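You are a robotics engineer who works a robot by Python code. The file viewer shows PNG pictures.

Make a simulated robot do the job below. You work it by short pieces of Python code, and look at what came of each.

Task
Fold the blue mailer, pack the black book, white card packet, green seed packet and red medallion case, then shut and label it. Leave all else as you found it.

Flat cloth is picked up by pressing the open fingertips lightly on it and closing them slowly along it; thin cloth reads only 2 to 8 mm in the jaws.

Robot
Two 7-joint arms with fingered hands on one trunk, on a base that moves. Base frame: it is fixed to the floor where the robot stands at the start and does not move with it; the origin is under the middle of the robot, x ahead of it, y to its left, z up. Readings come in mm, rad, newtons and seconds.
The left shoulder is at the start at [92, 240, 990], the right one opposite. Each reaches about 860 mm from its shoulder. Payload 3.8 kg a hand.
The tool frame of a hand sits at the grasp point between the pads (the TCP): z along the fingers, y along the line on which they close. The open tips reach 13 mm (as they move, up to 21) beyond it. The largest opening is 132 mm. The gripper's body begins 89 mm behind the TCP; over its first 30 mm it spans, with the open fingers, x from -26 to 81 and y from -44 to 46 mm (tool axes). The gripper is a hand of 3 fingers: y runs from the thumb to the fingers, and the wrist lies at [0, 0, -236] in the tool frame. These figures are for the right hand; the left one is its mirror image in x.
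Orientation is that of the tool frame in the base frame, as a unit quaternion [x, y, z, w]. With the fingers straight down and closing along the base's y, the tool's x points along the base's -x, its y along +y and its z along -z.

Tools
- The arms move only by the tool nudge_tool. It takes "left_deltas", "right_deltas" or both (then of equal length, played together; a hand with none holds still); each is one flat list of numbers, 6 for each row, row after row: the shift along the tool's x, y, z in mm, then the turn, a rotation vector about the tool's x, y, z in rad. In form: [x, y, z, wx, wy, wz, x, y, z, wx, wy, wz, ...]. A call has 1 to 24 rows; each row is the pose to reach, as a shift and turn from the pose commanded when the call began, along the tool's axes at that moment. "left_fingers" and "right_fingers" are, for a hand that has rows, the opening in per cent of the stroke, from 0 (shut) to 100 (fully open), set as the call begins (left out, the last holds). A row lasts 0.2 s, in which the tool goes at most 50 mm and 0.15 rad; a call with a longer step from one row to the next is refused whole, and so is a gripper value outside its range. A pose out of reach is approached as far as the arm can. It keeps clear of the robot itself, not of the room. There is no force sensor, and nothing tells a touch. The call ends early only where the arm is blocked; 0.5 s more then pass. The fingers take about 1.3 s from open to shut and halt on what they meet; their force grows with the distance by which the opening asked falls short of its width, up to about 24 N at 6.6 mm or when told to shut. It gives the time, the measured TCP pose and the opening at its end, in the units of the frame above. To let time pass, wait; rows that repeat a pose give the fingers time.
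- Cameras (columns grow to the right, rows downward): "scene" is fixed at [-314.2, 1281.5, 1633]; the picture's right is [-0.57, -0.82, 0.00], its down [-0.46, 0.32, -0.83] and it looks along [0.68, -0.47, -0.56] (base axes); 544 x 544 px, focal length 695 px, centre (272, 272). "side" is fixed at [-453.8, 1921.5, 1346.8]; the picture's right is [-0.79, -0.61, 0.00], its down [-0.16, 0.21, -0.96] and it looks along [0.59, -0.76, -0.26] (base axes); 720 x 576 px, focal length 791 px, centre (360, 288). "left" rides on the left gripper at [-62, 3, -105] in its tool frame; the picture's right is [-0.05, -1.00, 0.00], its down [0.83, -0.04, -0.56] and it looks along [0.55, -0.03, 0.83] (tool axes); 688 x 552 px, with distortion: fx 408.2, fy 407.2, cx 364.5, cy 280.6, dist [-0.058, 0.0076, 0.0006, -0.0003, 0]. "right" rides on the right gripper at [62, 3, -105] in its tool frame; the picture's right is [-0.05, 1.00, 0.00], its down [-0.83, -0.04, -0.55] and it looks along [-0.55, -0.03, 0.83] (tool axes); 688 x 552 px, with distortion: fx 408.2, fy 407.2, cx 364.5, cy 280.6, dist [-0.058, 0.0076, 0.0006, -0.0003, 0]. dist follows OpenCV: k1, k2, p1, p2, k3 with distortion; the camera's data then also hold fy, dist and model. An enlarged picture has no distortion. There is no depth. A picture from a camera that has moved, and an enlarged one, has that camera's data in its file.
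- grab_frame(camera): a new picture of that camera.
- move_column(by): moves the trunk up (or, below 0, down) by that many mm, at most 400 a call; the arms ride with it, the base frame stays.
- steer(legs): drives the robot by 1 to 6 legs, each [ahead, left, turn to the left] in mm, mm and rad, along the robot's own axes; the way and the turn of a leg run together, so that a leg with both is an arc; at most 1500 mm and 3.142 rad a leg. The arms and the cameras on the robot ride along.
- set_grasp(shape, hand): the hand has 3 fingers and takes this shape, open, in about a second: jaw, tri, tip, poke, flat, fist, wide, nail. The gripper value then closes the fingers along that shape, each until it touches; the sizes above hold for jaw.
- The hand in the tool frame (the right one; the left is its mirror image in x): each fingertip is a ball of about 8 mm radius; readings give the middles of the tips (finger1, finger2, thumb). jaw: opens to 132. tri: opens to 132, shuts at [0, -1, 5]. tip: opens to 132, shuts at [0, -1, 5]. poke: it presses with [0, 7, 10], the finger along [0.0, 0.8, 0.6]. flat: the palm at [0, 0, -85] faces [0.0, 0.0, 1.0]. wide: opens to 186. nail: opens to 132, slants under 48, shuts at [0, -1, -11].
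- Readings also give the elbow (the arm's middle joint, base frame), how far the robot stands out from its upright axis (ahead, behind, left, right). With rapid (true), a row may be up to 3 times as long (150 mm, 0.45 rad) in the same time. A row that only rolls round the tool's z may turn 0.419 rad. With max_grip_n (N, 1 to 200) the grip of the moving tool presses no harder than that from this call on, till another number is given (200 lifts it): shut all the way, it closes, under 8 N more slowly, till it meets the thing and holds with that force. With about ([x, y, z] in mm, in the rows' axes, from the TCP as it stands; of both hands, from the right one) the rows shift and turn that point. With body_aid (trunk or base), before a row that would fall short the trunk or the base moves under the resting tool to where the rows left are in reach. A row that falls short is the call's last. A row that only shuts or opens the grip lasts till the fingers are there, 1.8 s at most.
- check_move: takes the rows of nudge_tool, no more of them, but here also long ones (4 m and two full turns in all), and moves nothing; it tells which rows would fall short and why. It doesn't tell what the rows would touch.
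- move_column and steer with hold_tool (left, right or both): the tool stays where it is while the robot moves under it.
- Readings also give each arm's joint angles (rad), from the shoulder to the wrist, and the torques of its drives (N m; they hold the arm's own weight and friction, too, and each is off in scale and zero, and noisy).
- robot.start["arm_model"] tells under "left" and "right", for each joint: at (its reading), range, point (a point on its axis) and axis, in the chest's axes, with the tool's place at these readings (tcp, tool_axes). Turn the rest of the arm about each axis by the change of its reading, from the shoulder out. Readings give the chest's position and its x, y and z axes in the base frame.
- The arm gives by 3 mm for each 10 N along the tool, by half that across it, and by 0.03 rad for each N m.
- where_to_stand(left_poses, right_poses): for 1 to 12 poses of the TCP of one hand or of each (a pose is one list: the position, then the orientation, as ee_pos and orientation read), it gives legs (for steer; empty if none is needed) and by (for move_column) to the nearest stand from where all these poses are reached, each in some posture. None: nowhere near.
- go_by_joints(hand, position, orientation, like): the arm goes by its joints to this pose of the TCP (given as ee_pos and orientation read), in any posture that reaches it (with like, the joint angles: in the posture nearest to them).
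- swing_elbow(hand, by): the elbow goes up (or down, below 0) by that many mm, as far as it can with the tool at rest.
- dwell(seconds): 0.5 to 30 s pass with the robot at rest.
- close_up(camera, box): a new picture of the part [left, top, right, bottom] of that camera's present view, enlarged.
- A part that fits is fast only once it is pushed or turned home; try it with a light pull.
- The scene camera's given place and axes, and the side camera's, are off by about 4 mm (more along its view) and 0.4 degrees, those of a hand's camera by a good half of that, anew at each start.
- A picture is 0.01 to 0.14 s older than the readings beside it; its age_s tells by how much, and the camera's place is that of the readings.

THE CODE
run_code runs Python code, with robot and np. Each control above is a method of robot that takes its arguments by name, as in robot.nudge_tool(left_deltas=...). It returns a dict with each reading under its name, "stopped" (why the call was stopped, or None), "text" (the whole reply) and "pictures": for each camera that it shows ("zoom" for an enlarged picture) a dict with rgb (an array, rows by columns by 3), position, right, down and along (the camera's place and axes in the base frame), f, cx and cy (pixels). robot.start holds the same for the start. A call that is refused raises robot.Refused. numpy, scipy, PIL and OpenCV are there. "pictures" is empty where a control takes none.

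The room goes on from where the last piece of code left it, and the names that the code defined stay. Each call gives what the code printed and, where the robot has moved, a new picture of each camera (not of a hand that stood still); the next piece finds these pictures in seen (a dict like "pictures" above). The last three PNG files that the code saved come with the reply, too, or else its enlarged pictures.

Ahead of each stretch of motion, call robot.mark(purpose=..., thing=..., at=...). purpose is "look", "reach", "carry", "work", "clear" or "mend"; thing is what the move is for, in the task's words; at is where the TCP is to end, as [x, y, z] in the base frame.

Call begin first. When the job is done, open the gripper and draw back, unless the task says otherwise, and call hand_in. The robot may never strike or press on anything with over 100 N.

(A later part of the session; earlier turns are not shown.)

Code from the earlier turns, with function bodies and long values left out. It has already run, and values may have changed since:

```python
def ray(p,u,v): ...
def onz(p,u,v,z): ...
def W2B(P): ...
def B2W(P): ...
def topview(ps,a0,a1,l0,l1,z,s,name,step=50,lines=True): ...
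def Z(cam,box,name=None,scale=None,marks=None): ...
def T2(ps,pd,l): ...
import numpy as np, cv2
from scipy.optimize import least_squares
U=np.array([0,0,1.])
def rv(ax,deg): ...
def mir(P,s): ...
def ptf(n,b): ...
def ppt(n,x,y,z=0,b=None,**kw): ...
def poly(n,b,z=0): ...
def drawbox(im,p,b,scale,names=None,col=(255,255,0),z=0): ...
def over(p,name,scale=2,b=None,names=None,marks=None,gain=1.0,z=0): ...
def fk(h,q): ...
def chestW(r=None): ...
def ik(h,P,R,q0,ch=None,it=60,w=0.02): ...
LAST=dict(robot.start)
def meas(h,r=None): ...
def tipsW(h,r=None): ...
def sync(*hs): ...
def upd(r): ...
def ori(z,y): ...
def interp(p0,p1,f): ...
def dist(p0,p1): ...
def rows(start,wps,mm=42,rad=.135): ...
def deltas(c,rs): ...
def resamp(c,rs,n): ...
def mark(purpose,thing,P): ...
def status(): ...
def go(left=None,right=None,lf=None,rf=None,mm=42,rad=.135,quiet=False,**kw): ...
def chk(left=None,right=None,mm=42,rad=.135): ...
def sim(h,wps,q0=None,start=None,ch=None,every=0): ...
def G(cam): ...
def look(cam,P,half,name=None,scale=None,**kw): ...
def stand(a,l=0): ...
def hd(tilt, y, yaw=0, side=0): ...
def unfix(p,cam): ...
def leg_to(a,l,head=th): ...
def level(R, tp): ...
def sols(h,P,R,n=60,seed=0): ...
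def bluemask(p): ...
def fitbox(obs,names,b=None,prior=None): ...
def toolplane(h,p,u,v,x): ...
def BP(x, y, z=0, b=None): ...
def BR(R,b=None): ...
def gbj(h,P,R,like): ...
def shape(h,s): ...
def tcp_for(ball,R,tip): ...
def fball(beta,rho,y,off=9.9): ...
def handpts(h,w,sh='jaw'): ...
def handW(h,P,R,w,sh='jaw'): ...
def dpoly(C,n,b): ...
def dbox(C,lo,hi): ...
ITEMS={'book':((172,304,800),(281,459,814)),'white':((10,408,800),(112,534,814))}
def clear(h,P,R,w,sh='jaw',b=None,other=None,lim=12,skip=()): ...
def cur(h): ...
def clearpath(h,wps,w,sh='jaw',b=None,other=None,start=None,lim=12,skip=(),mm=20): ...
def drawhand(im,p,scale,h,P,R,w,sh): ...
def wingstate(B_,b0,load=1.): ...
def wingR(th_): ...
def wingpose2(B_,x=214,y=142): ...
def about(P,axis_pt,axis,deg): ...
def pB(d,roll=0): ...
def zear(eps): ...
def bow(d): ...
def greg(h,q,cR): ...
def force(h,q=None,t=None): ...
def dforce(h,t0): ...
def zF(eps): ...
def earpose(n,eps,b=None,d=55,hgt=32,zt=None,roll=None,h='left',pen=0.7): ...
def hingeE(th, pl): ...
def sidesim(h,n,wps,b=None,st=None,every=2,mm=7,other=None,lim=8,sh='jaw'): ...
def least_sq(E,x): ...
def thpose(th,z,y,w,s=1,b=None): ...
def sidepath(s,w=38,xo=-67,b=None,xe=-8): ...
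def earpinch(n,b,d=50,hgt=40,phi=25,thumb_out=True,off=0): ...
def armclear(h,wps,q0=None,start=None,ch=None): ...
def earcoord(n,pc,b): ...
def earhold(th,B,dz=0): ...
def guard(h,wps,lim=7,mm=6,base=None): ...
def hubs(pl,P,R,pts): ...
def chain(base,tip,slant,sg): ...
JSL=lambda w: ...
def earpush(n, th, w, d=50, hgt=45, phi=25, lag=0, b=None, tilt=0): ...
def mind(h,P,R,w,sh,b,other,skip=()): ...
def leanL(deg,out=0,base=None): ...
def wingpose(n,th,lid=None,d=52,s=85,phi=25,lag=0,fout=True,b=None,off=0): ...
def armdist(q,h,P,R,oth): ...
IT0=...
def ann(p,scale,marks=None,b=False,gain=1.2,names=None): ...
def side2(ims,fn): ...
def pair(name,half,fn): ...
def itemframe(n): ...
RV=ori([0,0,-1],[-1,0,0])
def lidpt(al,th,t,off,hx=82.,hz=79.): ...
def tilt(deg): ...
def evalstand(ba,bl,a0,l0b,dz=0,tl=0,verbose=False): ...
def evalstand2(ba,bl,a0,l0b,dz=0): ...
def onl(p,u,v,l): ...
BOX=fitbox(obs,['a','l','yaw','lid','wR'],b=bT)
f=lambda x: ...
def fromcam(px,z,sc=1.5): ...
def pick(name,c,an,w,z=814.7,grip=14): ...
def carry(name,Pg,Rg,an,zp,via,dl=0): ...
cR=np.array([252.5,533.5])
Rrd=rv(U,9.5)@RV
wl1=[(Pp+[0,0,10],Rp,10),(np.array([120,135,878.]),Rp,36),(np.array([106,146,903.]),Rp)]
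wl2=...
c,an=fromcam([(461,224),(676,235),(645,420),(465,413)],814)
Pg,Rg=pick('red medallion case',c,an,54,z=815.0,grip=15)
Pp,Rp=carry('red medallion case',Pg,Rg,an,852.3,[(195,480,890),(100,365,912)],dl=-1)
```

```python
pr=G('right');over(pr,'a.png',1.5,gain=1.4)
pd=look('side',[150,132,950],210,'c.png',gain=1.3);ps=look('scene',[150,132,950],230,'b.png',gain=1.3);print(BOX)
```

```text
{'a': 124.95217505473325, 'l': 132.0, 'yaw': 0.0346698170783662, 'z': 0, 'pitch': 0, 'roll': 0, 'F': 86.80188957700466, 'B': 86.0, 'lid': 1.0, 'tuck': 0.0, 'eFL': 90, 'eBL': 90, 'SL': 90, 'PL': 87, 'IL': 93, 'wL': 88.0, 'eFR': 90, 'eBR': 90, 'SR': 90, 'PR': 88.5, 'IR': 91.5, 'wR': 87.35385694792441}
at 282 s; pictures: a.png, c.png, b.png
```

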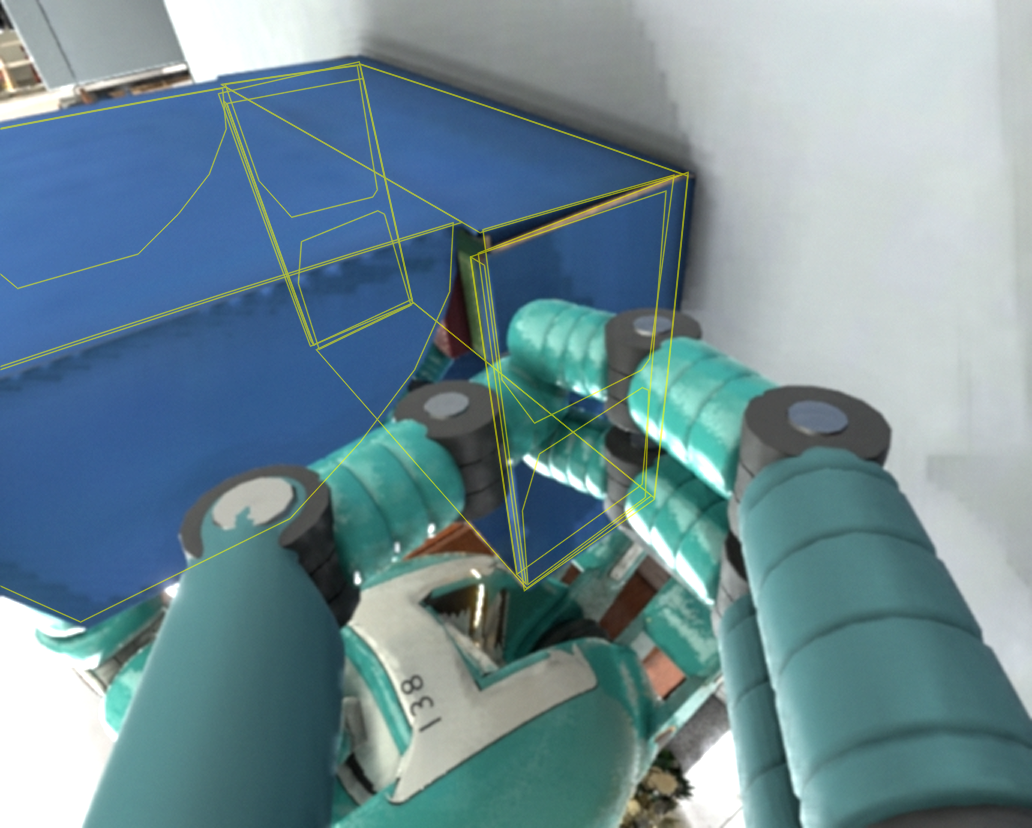

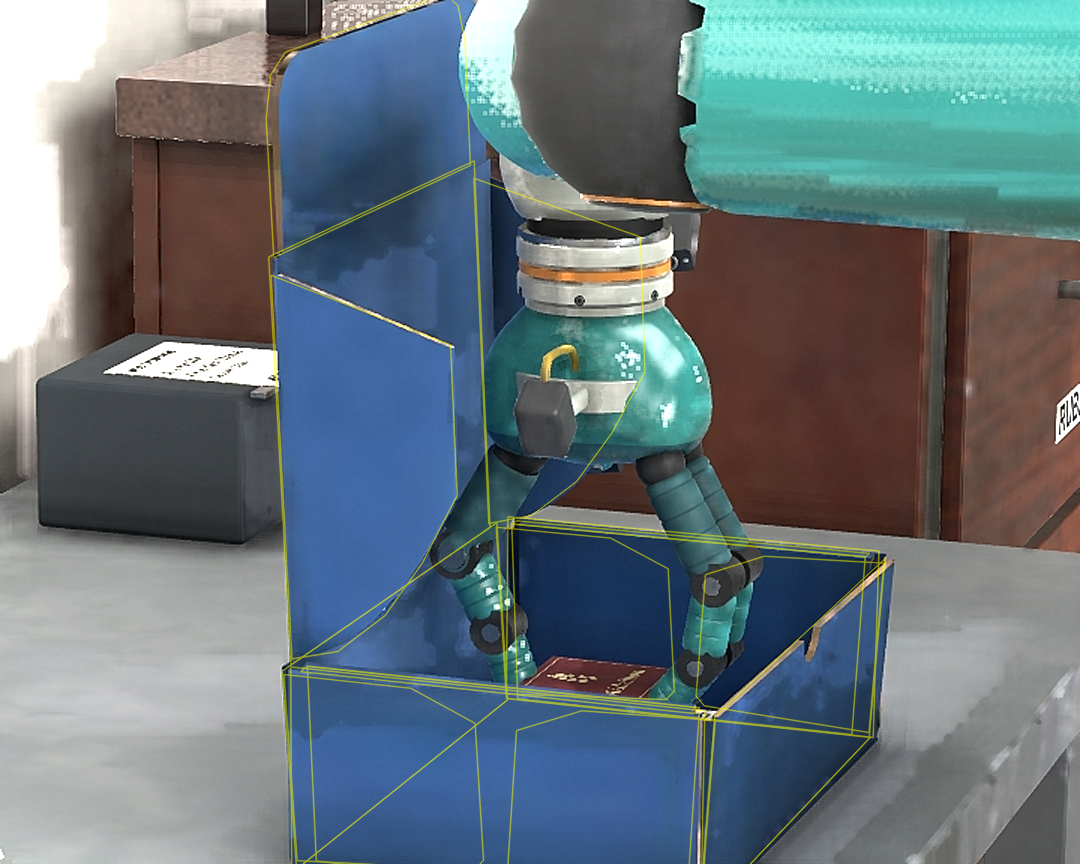

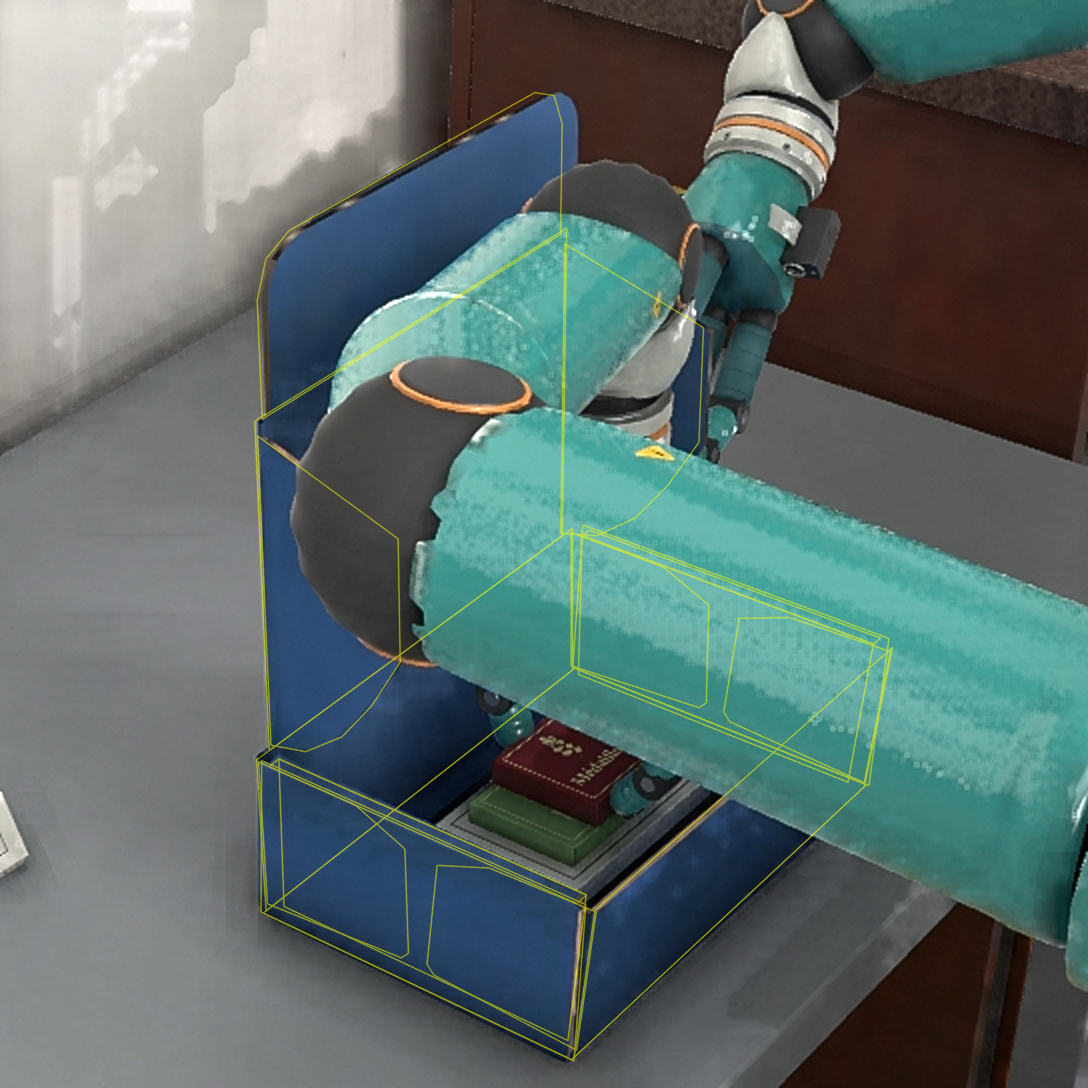

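```python
obs=[(ps,2,262,908,'base',(80.4,124,0)),(ps,2,574,1056,'base',(-80.4,124,0)),(pd,1.5,878,738,'base',(-80.4,-124,0)),(pr,1.5,694,178,'base',(80.4,-124,0)),
(ps,2,259,752,'B',(156.7,121,0)),(pd,1.5,285,665,'B',(156.7,121,0)),(pr,1.5,482,231,'B',(156.7,-121,0)),(pr,1.5,219,79,'B',(156.7,121,0)),
(ps,2,593,910,'F',(-156.6,121,0)),(pd,1.5,713,716,'F',(-156.6,121,0)),(pd,1.5,893,561,'F',(-156.6,-121,0)),
(ps,2,262,420,'lid',(311.7,112.3,0)),(pd,1.5,275,257,'lid',(311.7,112.3,0)),(pd,1.5,490,160,'lid',(311.7,-112.3,0)),
(pd,1.5,453,347,'wL',(280.7,181,0)),(pr,1.5,84,629,'wR',(280.7,-181,0)),(ps,2,710,327,'wR',(280.7,-181,0))]
bb=fitbox(obs,['a','l','yaw','B','F','lid','wL','wR'])
```

```text
{'a': 125.1, 'l': 129.7, 'yaw': -0.6, 'B': 85.6, 'F': 86.1, 'lid': 2.5, 'wL': 87.5, 'wR': 88.2} res [0.3 1.5 0.8 1.2 1.3 2.1 2.2 1.4 1.3 0.5 1.4 0.5 0.6 2.4 0.2 1.9 1.6]
at 282 s; pictures: none, as the robot has not moved
```

```python
BOX=dict(bb,l=130.3);ITEMS.pop('red',None)
ITEMS['stack']=((73,55,800),(178,207,816));ITEMS['stack2']=((88,76,800),(164,186,853))
print(LAST['right_fingertips'])
tR=np.array(LAST['right_fingertips']);fn=tR[np.argmin(tR[:,0])]
RBk=BR(ori([-.16,.78,-.6],[0,-.6,-.78]))
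Pc=ppt('B',79.2+62,-55,-(1.4+8.3+.7));PBk=Pc-RBk@fn
wr=[(np.array([232,-20,893.]),RBk),(PBk+[10,-35,14],RBk),(PBk+[4,-4,2],RBk,16),(PBk,RBk)]
clearpath('right',wr,0,lim=9);qr=armclear('right',wr);print(PBk, np.linalg.norm(PBk-RBk[:,2]*236-ik('right',PBk,RBk,qr)[3][1]))
def tuckpinch(th,lid,T,t=56,y0=-30):
    b=dict(BOX,tuck=th,lid=lid);R=BR(tilt(T));return ppt('tuck',310.6+t,y0,0,b=b)-R[:,2]*4.5,R,b
l0=BOX['lid']
gT=tuckpinch(0,l0,13)
TP=[tuckpinch(*x) for x in ((14,l0-1,25),(30,l0-2.5,37),(50,l0-3.5,52),(70,l0-4.5,66),(85,l0-5.5,75),(98,l0-5.5,82))]
wl=[(Pp+[0,0,12],Rp),(np.array([118,128,920.]),Rp),(np.array([125,112,1060.]),BR(tilt(8))),(np.array([150,102,1125.]),gT[1]),(np.array([195,100,1132.]),gT[1]),(gT[0]+[-3,0,25],gT[1]),gT[:2]]
clearpath('left',wl[:2],66,lim=9);clearpath('left',wl[2:],32,lim=9,start=wl[1]);ql=armclear('left',wl);print(gT[0],np.linalg.norm(wl[4][0]-gT[1][:,2]*236-ik('left',*gT[:2],ql)[3][1]))
for w in TP:
    ql,e,a,pts=ik('left',w[0],w[1],ql);print(w[0].round(0),ql.round(2),round(e,1),pts[3].round(0),clear('left',w[0],w[1],3,'jaw',w[2],(PBk,RBk,0,'jaw'),lim=15,skip=('tuck',)))
chk(left=wl+[w[:2] for w in TP]);chk(right=wr)
```

```text
[[12.1, 2.3, 4.0], [-11.3, 2.4, 3.9], [0.5, -4.4, 2.9]]
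   [236.  10. 887.] ['B:f2T 5', 'lid:f2T 8', 'eBR:f2T 6']
   [239.  24. 884.] ['B:f2T 7', 'lid:f2T 8']
   [238.  55. 875.] ['B:f2T 7']
   [235.  70. 869.] ['B:f2T 4']
   [231.  74. 867.] ['B:f2T 0', 'lid:palm 9', 'eBR:f2p 6']
arm-cabinet (np.float64(78.0), array([232., -20., 893.]), array([ -17., -223., 1124.])) worst 0.0 margins [1.22 1.25 0.83 0.78 2.57 0.61 1.26] q [ 1.74  0.86 -1.69  0.92 -0.29  1.19 -1.65]
[230.73685142  74.12081995 866.55175045] 582.0274705362317
   [124. 131. 864.] ['stack2:thT -2']
arm-cabinet (np.float64(420.0), array([124., 131., 864.]), array([  21.,  406., 1145.])) worst 0.0 margins [0.55 0.78 1.08 0.8  1.38 0.36 1.67] q [ 2.37  0.39 -1.48  0.89 -1.32  1.58  0.99]
[ 216.15283153   99.41418272 1093.83063552] 581.4059487265979
[ 205.  100. 1092.] [ 2.4   0.52 -1.53  1.27 -1.47  1.43  1.25] 0.0 [ -19.  372. 1291.] []
[ 195.  100. 1087.] [ 2.44  0.58 -1.6   1.55 -1.67  1.34  1.51] 0.0 [ -25.  388. 1305.] []
[ 182.  100. 1076.] [ 2.48  0.57 -1.7   1.8  -1.98  1.34  1.86] 0.0 [ -30.  385. 1313.] []
[ 173.  100. 1059.] [ 2.47  0.49 -1.8   1.95 -2.27  1.48  2.14] 0.0 [ -26.  361. 1303.] []
[ 171.  100. 1046.] [ 2.44  0.41 -1.89  1.98 -2.44  1.6   2.29] 0.0 [ -22.  338. 1286.] []
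[ 170.  100. 1032.] [ 2.42  0.33 -1.97  1.97 -2.55  1.7   2.4 ] 0.0 [ -19.  316. 1269.] []
every row is in reach
left fingertips at the last pose, as now bent (base frame): [[576.0, 507.0, 998.0], [582.0, 484.0, 998.0], [587.0, 498.0, 1064.0]]
every row is in reach
right fingertips at the last pose, as now bent (base frame): [[651.0, 495.0, 862.0], [629.0, 485.0, 865.0], [639.0, 492.0, 869.0]]
at 282 s; pictures: scene, side
```

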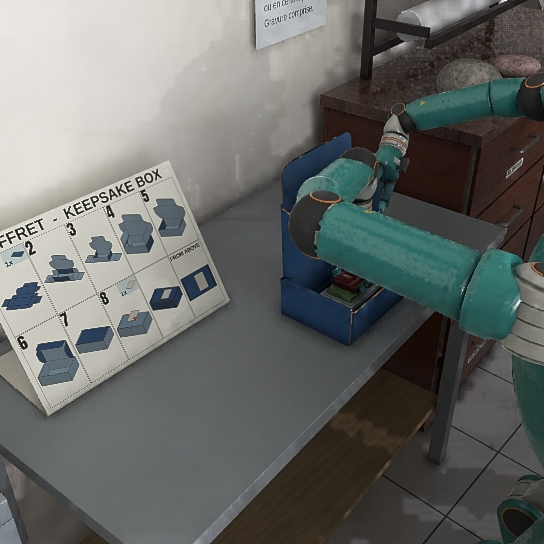

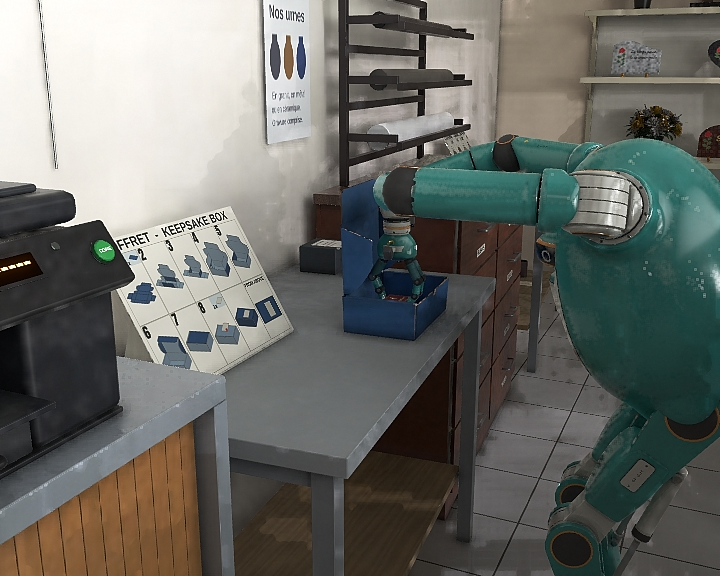

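```python
mark('clear','red medallion case',wl[1][0])
go(left=[(Pp+[0,0,.5],Rp)],lf=49,quiet=True)
go(left=[(*wl[0],12),(*wl[1],32)],quiet=True)
sync('right')
wr=[(np.array([240,-15,892.]),RBk),(PBk+[11,-35,14],RBk),(PBk+[5,-4,2],RBk,16),(PBk+[1.5,0,0],RBk)]
mark('reach','blue mailer: tuck flap',gT[0])
go(left=wl[2:5]+[(*wl[5],20)],right=wr,lf=24)
over(G('left'),'a.png',1.5,gain=1.3);over(G('right'),'b.png',1.5,gain=1.4);pd=look('side',[190,120,980],230,'c.png',gain=1.3)
print(((tipsW('right')-ptf('B',BOX)[1])@ptf('B',BOX)[0]).round(1))
```

```text
left [ 215.1   99.8 1117.7] err [ 2.   0.4 -1.1] [0.3 0.2 0.2] w 31.8 jaw q [ 2.36  0.35 -1.35  0.79 -1.42  1.68  0.95] elb [ -20.  323. 1270.]
right [231.7  74.5 865.3] err [-0.5  0.4 -1.3] [ 0.  -0.1  0. ] w 0.0 jaw q [ 1.76  0.84 -1.74  0.89 -0.24  1.2  -1.68] elb [  -2. -189. 1113.]
[[139.6 -51.5 -34.7]
 [140.  -54.6 -11.5]
 [145.8 -49.7 -22.9]]
at 287 s; pictures: scene, right, left, side, a.png, b.png, c.png
```

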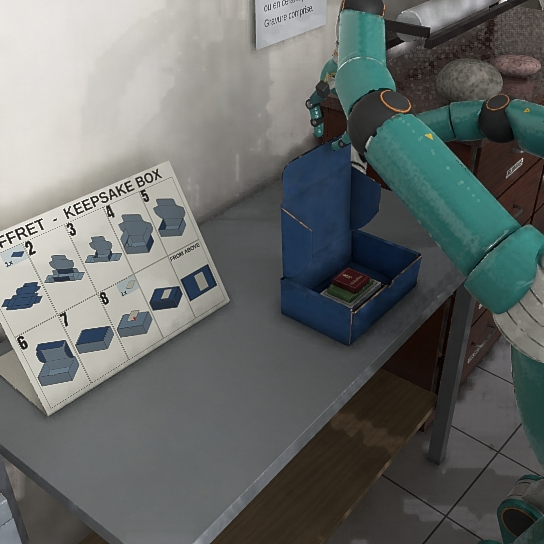

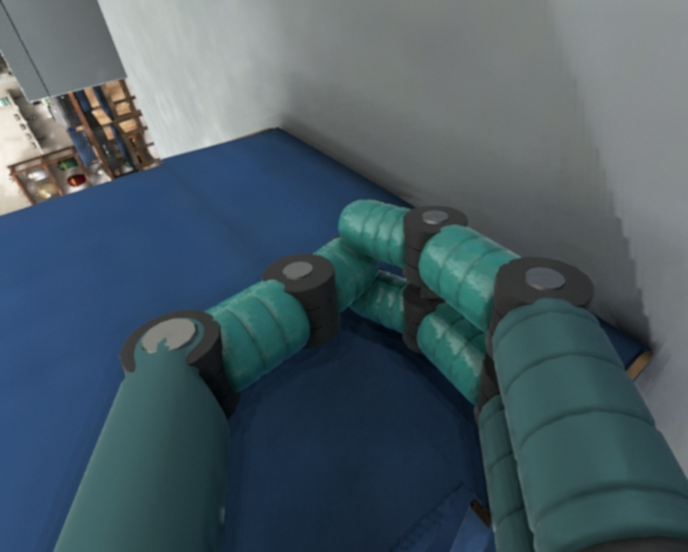

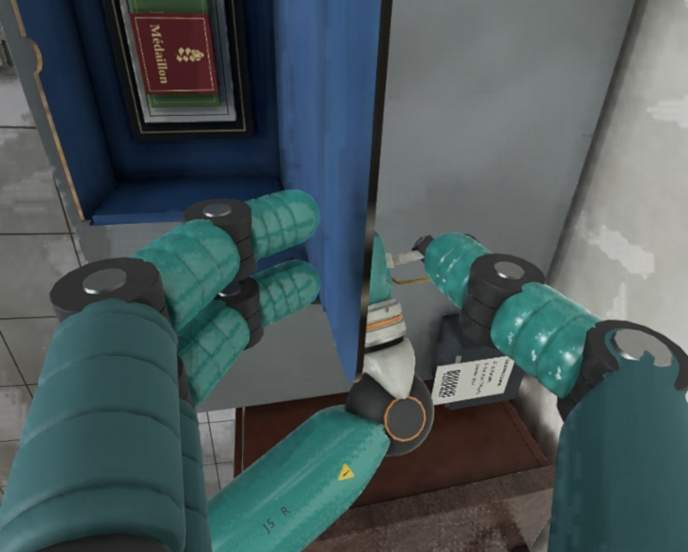

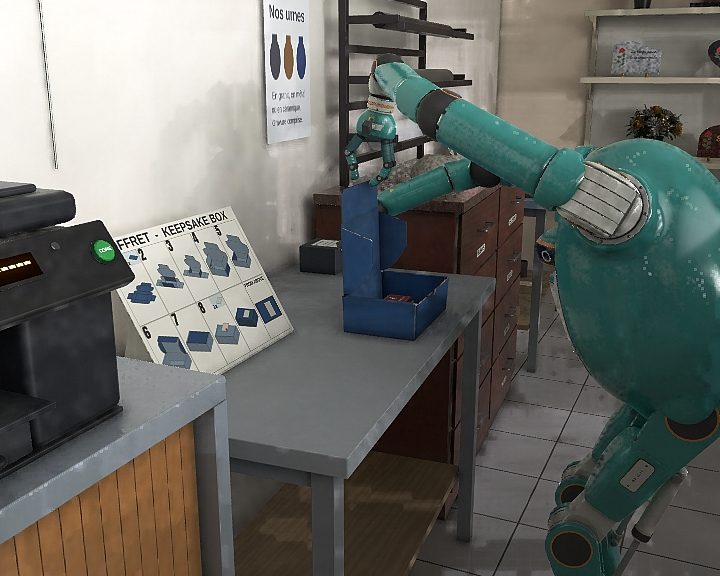

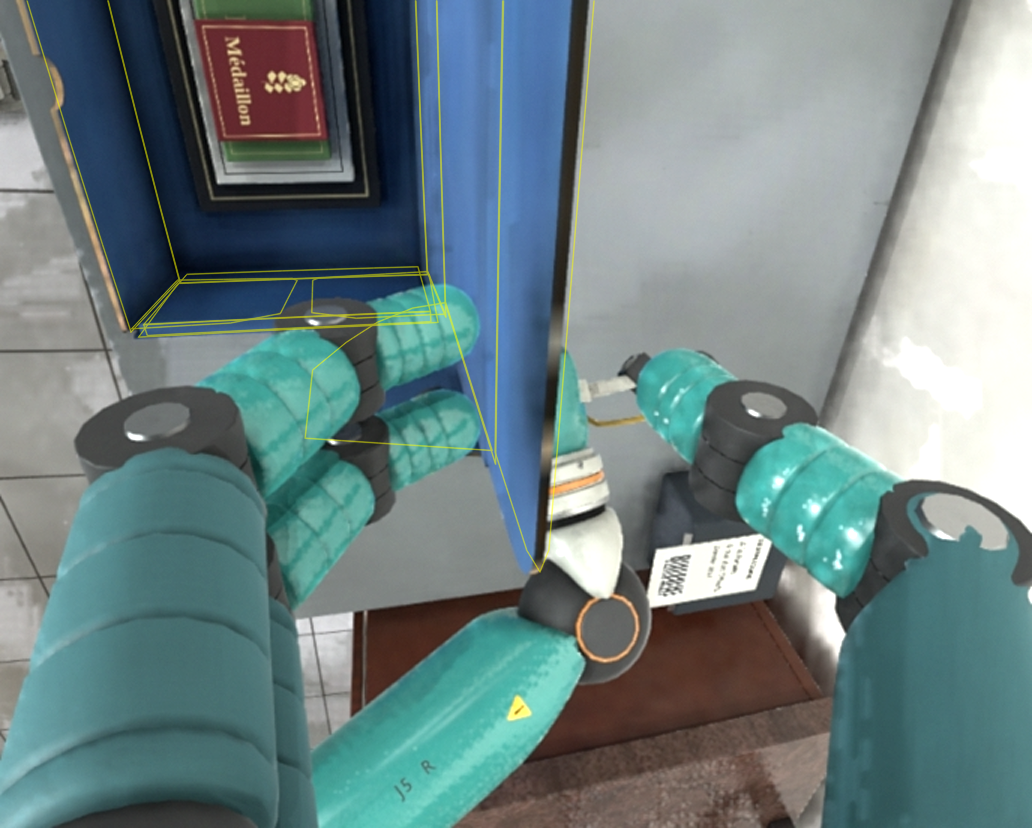

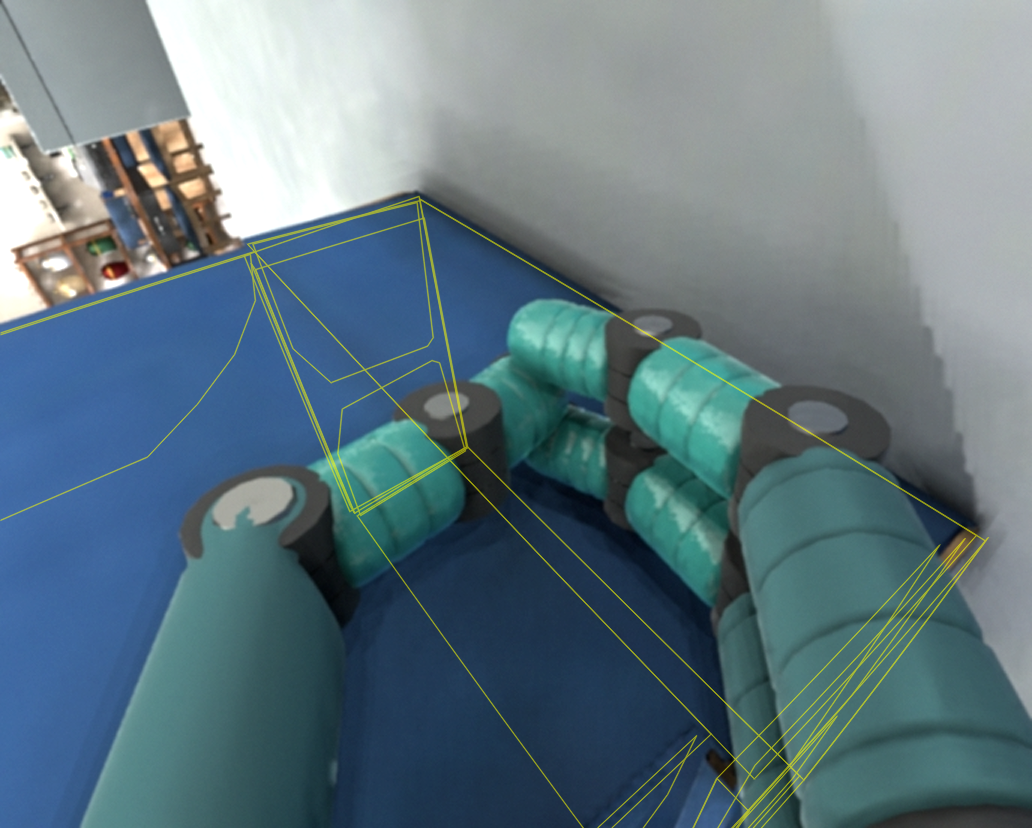

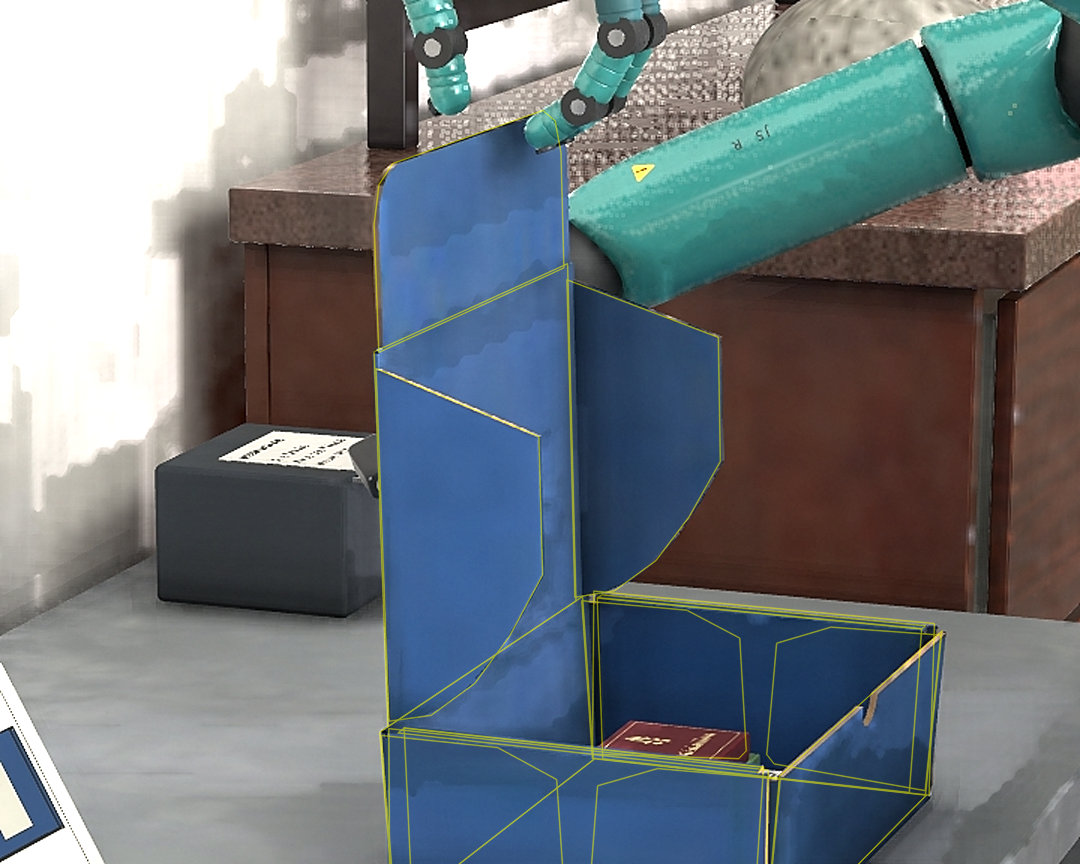

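```python
sync('left');BOX['lid']=l0=2.9
gT=tuckpinch(0,l0,13)
TP=[tuckpinch(*x) for x in ((14,l0-1,25),(30,l0-2.5,37),(50,l0-3.5,52),(70,l0-4.5,66),(88,l0-5.5,76))]
go(left=[(*gT[:2],12)],quiet=True)
mark('work','blue mailer: tuck flap',TP[-1][0])
go(left=[gT[:2]],lf=0,max_grip_n=18,quiet=True)
t0l=np.array(LAST['left_joint torques'])
go(left=[w[:2] for w in TP[:3]],mm=10,rad=.1)
pd=look('side',[190,120,980],230,'c.png',gain=1.3,b=TP[2][2]);over(G('left'),'a.png',1.5,gain=1.3,b=TP[2][2])
```

```text
left [ 179.1   98.8 1082.1] err [-1.3 -0.9  6.7] [-0.5 -0.4 -0.5] w 1.3 jaw q [ 2.41  0.59 -1.57  1.81 -2.04  1.44  1.8 ] elb [ -15.  396. 1285.]
right [231.2  74.4 865.6] err [-1.1  0.2 -1. ] [ 0.  -0.1  0. ] w 0.0 jaw q [ 1.78  0.87 -1.74  0.92 -0.24  1.19 -1.66] elb [   0. -190. 1112.]
at 293 s; pictures: scene, left, side, c.png, a.png
```

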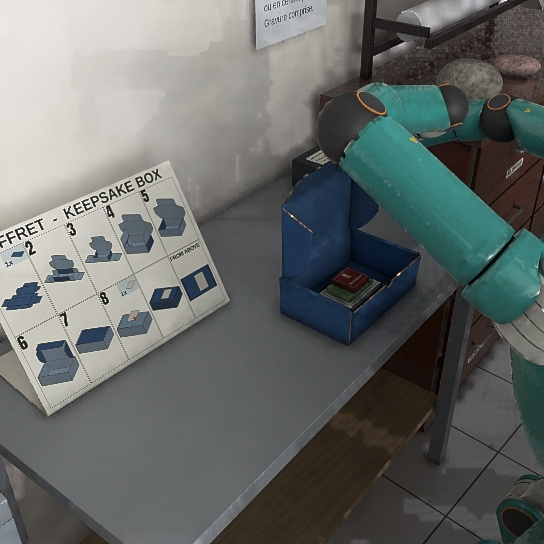

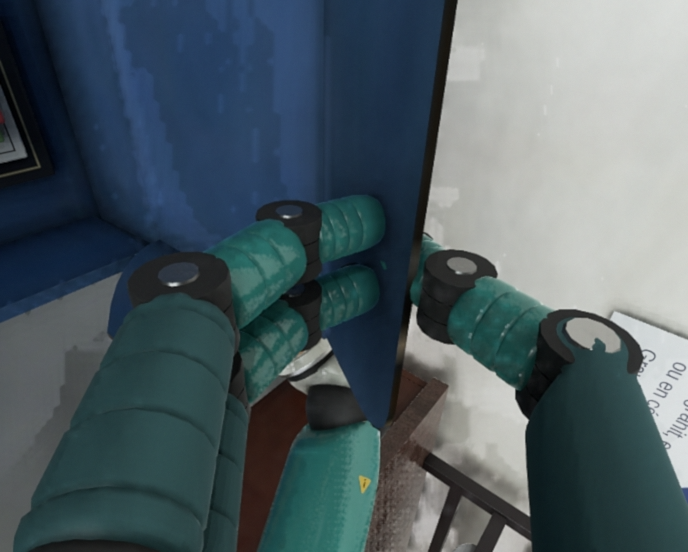

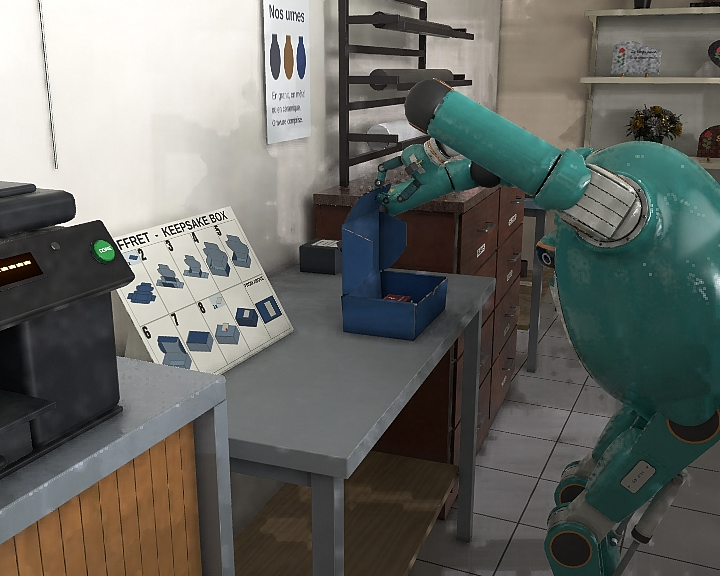

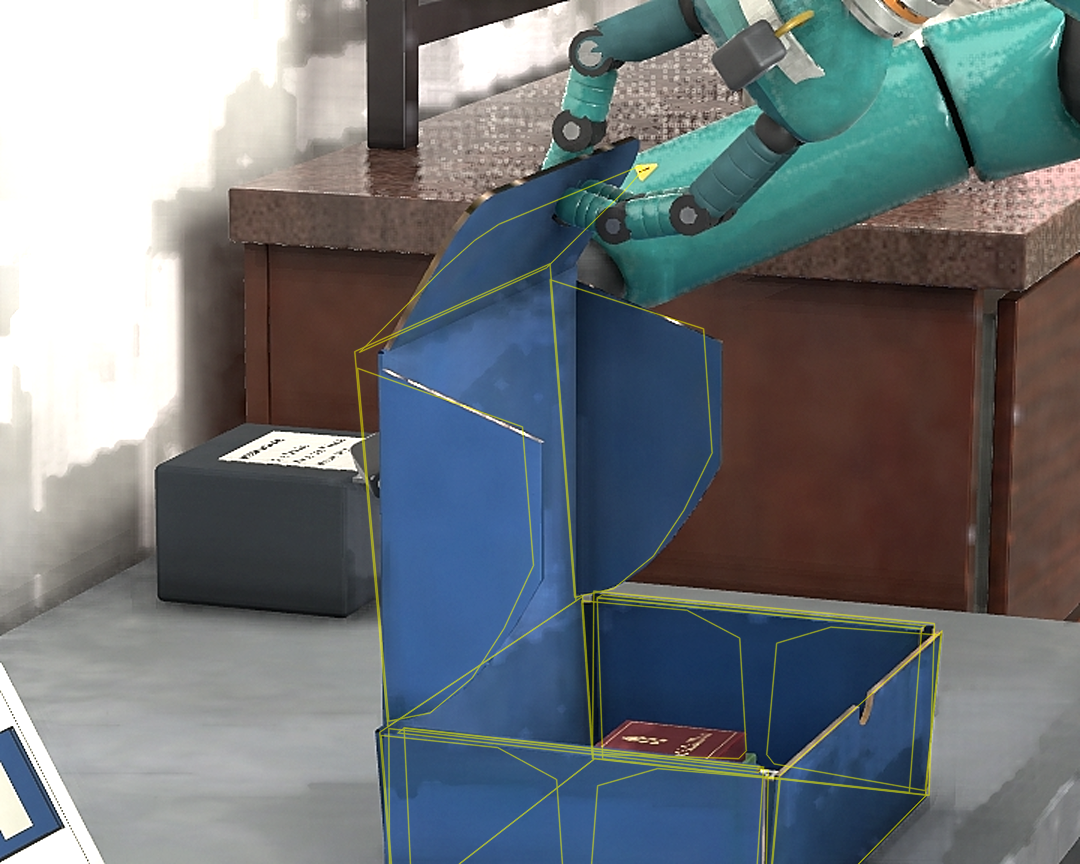

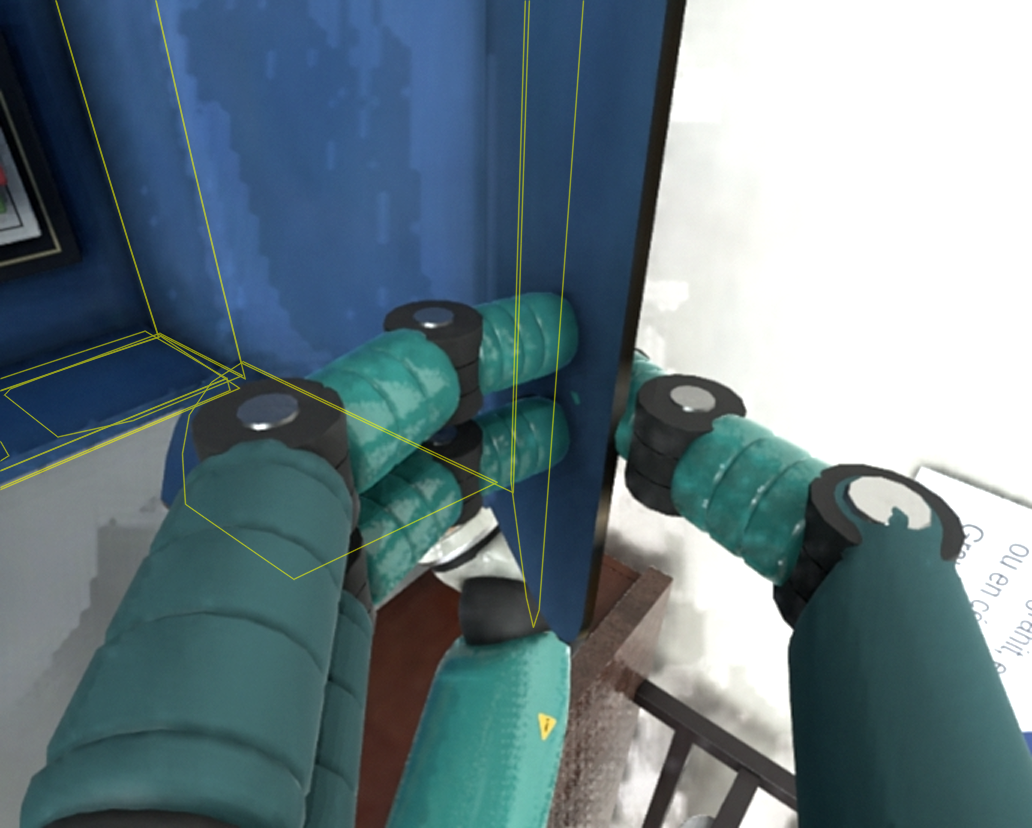

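```python
pl=G('left');ps=look('scene',[190,120,980],230)
obs=[(pd,1.5,381,352,'lid',(311.7,112.3,0)),(pd,1.5,543,441,'wL',(280.7,181,0)),(pd,1.5,721,341,'wR',(280.7,-181,0)),(pd,1.5,379,730,'B',(156.7,121,0)),(pd,1.5,765,773,'SL',(-80.4,202.8,0)),(pd,1.5,928,795,'base',(-80.4,-124,0))]
bb=fitbox(obs,['a','B','lid'],b=TP[2][2])
def fitline(p,sc,pts,n,X0,X1,name,b):
    # fit one angle so that the pixels lie on the panel edge X0-X1
    def res(x):
        bb=dict(b,**{name:x[0]});A0=W2B(ppt(n,*X0,b=bb));A1=W2B(ppt(n,*X1,b=bb));o=[]
        for u,v in pts:
            c,d=ray(p,u/sc,v/sc);m=np.cross(d,A1-A0);o.append((A0-c)@m/np.linalg.norm(m))
        return o
    s=least_squares(res,[b[name]]);print(name,s.x.round(1),s.fun.round(1));return dict(b,**{name:float(s.x[0])})
b1=fitline(pd,1.5,[(515,183),(600,151)],'tuck',(383.3,-86,0),(383.3,86,0),'tuck',bb)
b2=fitline(pl,1.5,[(676,5),(600,530)],'tuck',(383.3,-86,0),(383.3,86,0),'tuck',bb)
def tipsin(h,n,b): R_,t_=ptf(n,b);return (tipsW(h)-t_)@R_
print((tipsin('left','tuck',b2)-[310.6,0,0]).round(1),dforce('left',t0l),force('left'))
```

```text
{'a': 126.1, 'B': 85.7, 'lid': 3.5} res [0.4 0.3 0.6 0.9 1.3 0.3]
tuck [30.9] [-0.3  0.2]
tuck [31.8] [-0.2  0.2]
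[[ 53.2 -19.3   5.7]
 [ 53.4 -42.8   5.1]
 [ 58.7 -30.8  -8.1]] (array([  5. ,  -2. , -10.5]), array([ 0.32, -0.49,  0.52])) (array([-0.9, -0.5, -7.5]), array([-0.02, -0.12, -0.03]))
at 293 s; pictures: 594_zoom.png
```

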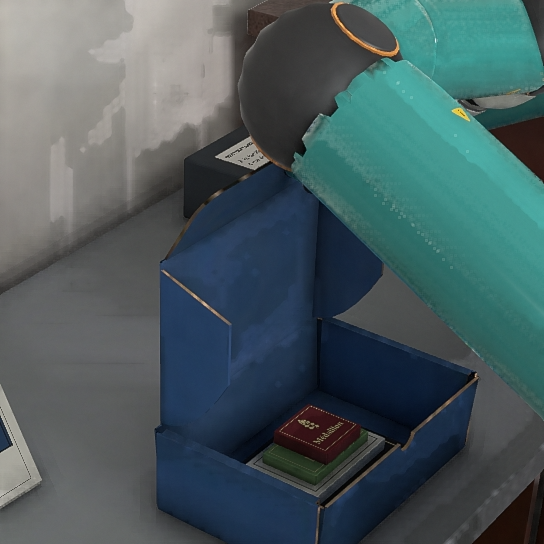

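```python
BOX['a']=126.0
TP=[tuckpinch(*x) for x in ((70,l0-4.5,60),(85,l0-5.5,70),(97,l0-5.5,78))]
go(left=[w[:2] for w in TP],mm=10,rad=.1)
pd=look('side',[190,120,980],230,'c.png',gain=1.3,b=TP[-1][2]);over(G('left'),'a.png',1.5,gain=1.3,b=TP[-1][2]);print(force('left'))
```

```text
left [ 168.9   98.5 1037.3] err [-0.5 -1.4  3.9] [-0.2 -0.4 -0.2] w 0.8 jaw q [ 2.39  0.4  -1.85  1.99 -2.54  1.7   2.27] elb [ -10.  341. 1258.]
right [232.1  73.7 867.9] err [-0.1 -0.5  1.3] [ 0.  -0.2 -0. ] w 0.0 jaw q [ 1.8   0.88 -1.74  0.94 -0.24  1.19 -1.66] elb [   2. -191. 1114.]
(array([-3.2,  0.1, -3.2]), array([0.04, 0.03, 0.1 ]))
at 295 s; pictures: scene, left, side, c.png, a.png
```

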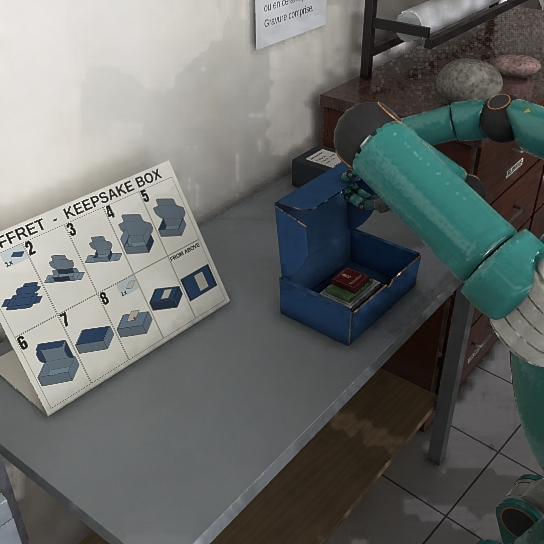

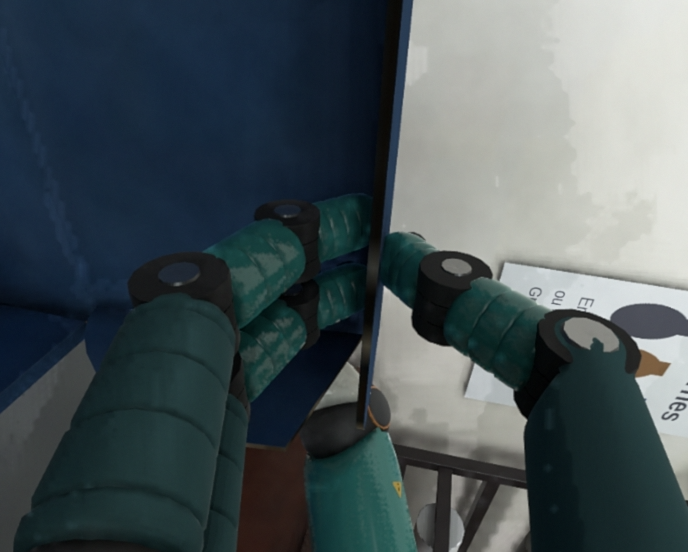

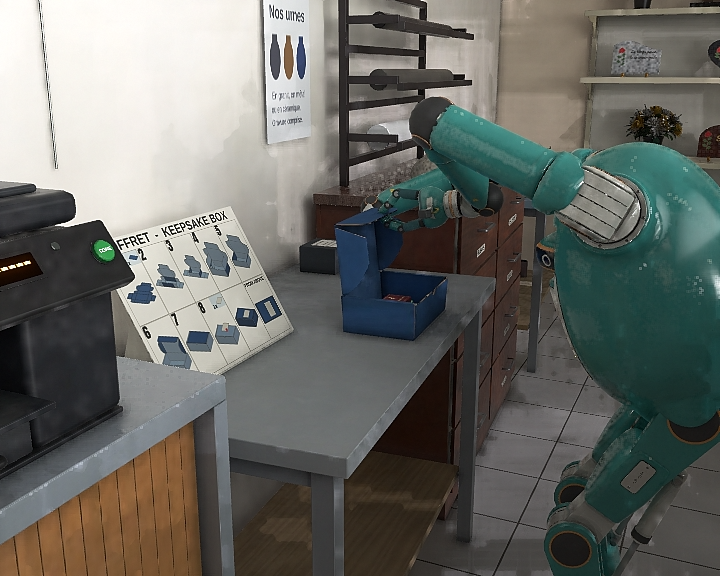

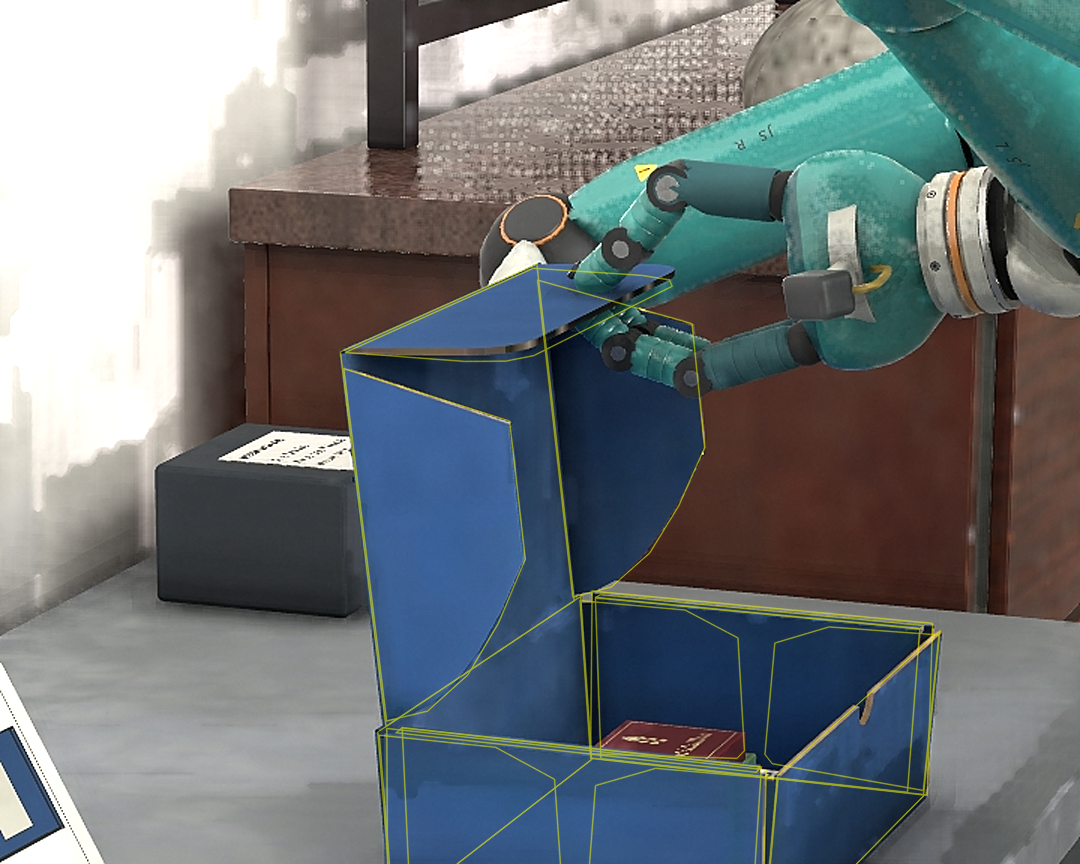

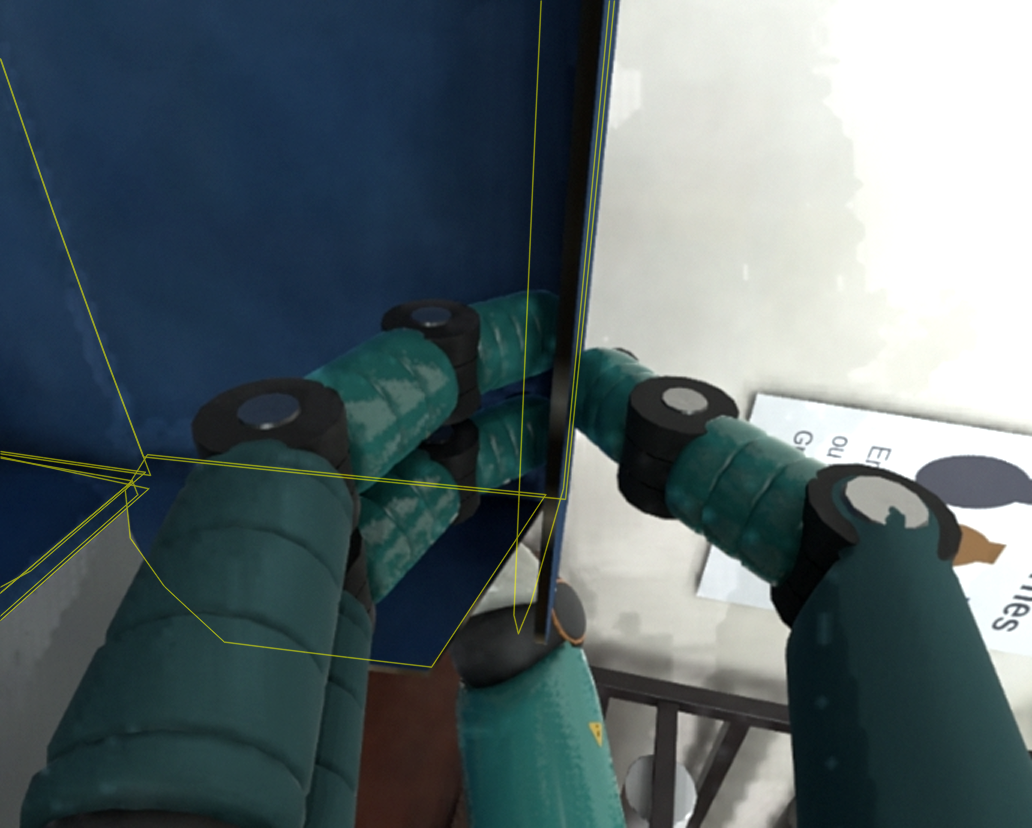

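```python
TP=[tuckpinch(*x) for x in ((102,l0-5.5,81),(85,l0-3.5,72),(62,l0-.5,55))]
mark('work','blue mailer: tuck flap',TP[-1][0])
go(left=[w[:2] for w in TP],mm=12,rad=.12,quiet=True)
go(left=[TP[-1][:2]],lf=36)
bb=dict(BOX,tuck=56.)
pd=look('side',[190,120,980],230,'c.png',gain=1.3,b=bb);over(G('left'),'a.png',1.5,gain=1.3,b=bb);print(force('left'),LAST['left_fingertips'])
```

```text
left [ 164.7   99.2 1063.7] err [ 0.5 -0.7 -0.4] [-0.  0.  0.] w 46.0 jaw q [ 2.44  0.56 -1.67  1.88 -2.08  1.43  1.94] elb [ -21.  383. 1299.]
right [232.5  75.2 866.1] err [ 0.2  1.1 -0.5] [0.  0.  0.1] w 0.0 jaw q [ 1.77  0.85 -1.74  0.9  -0.24  1.2  -1.67] elb [-1.000e+00 -1.860e+02  1.116e+03]
(array([-3.7, -0.3, -0.7]), array([ 0.11, -0.33,  0.13])) [[-12.3, 30.7, 6.5], [12.4, 31.5, 4.6], [-0.4, -33.1, 4.0]]
at 298 s; pictures: scene, left, side, c.png, a.png
```

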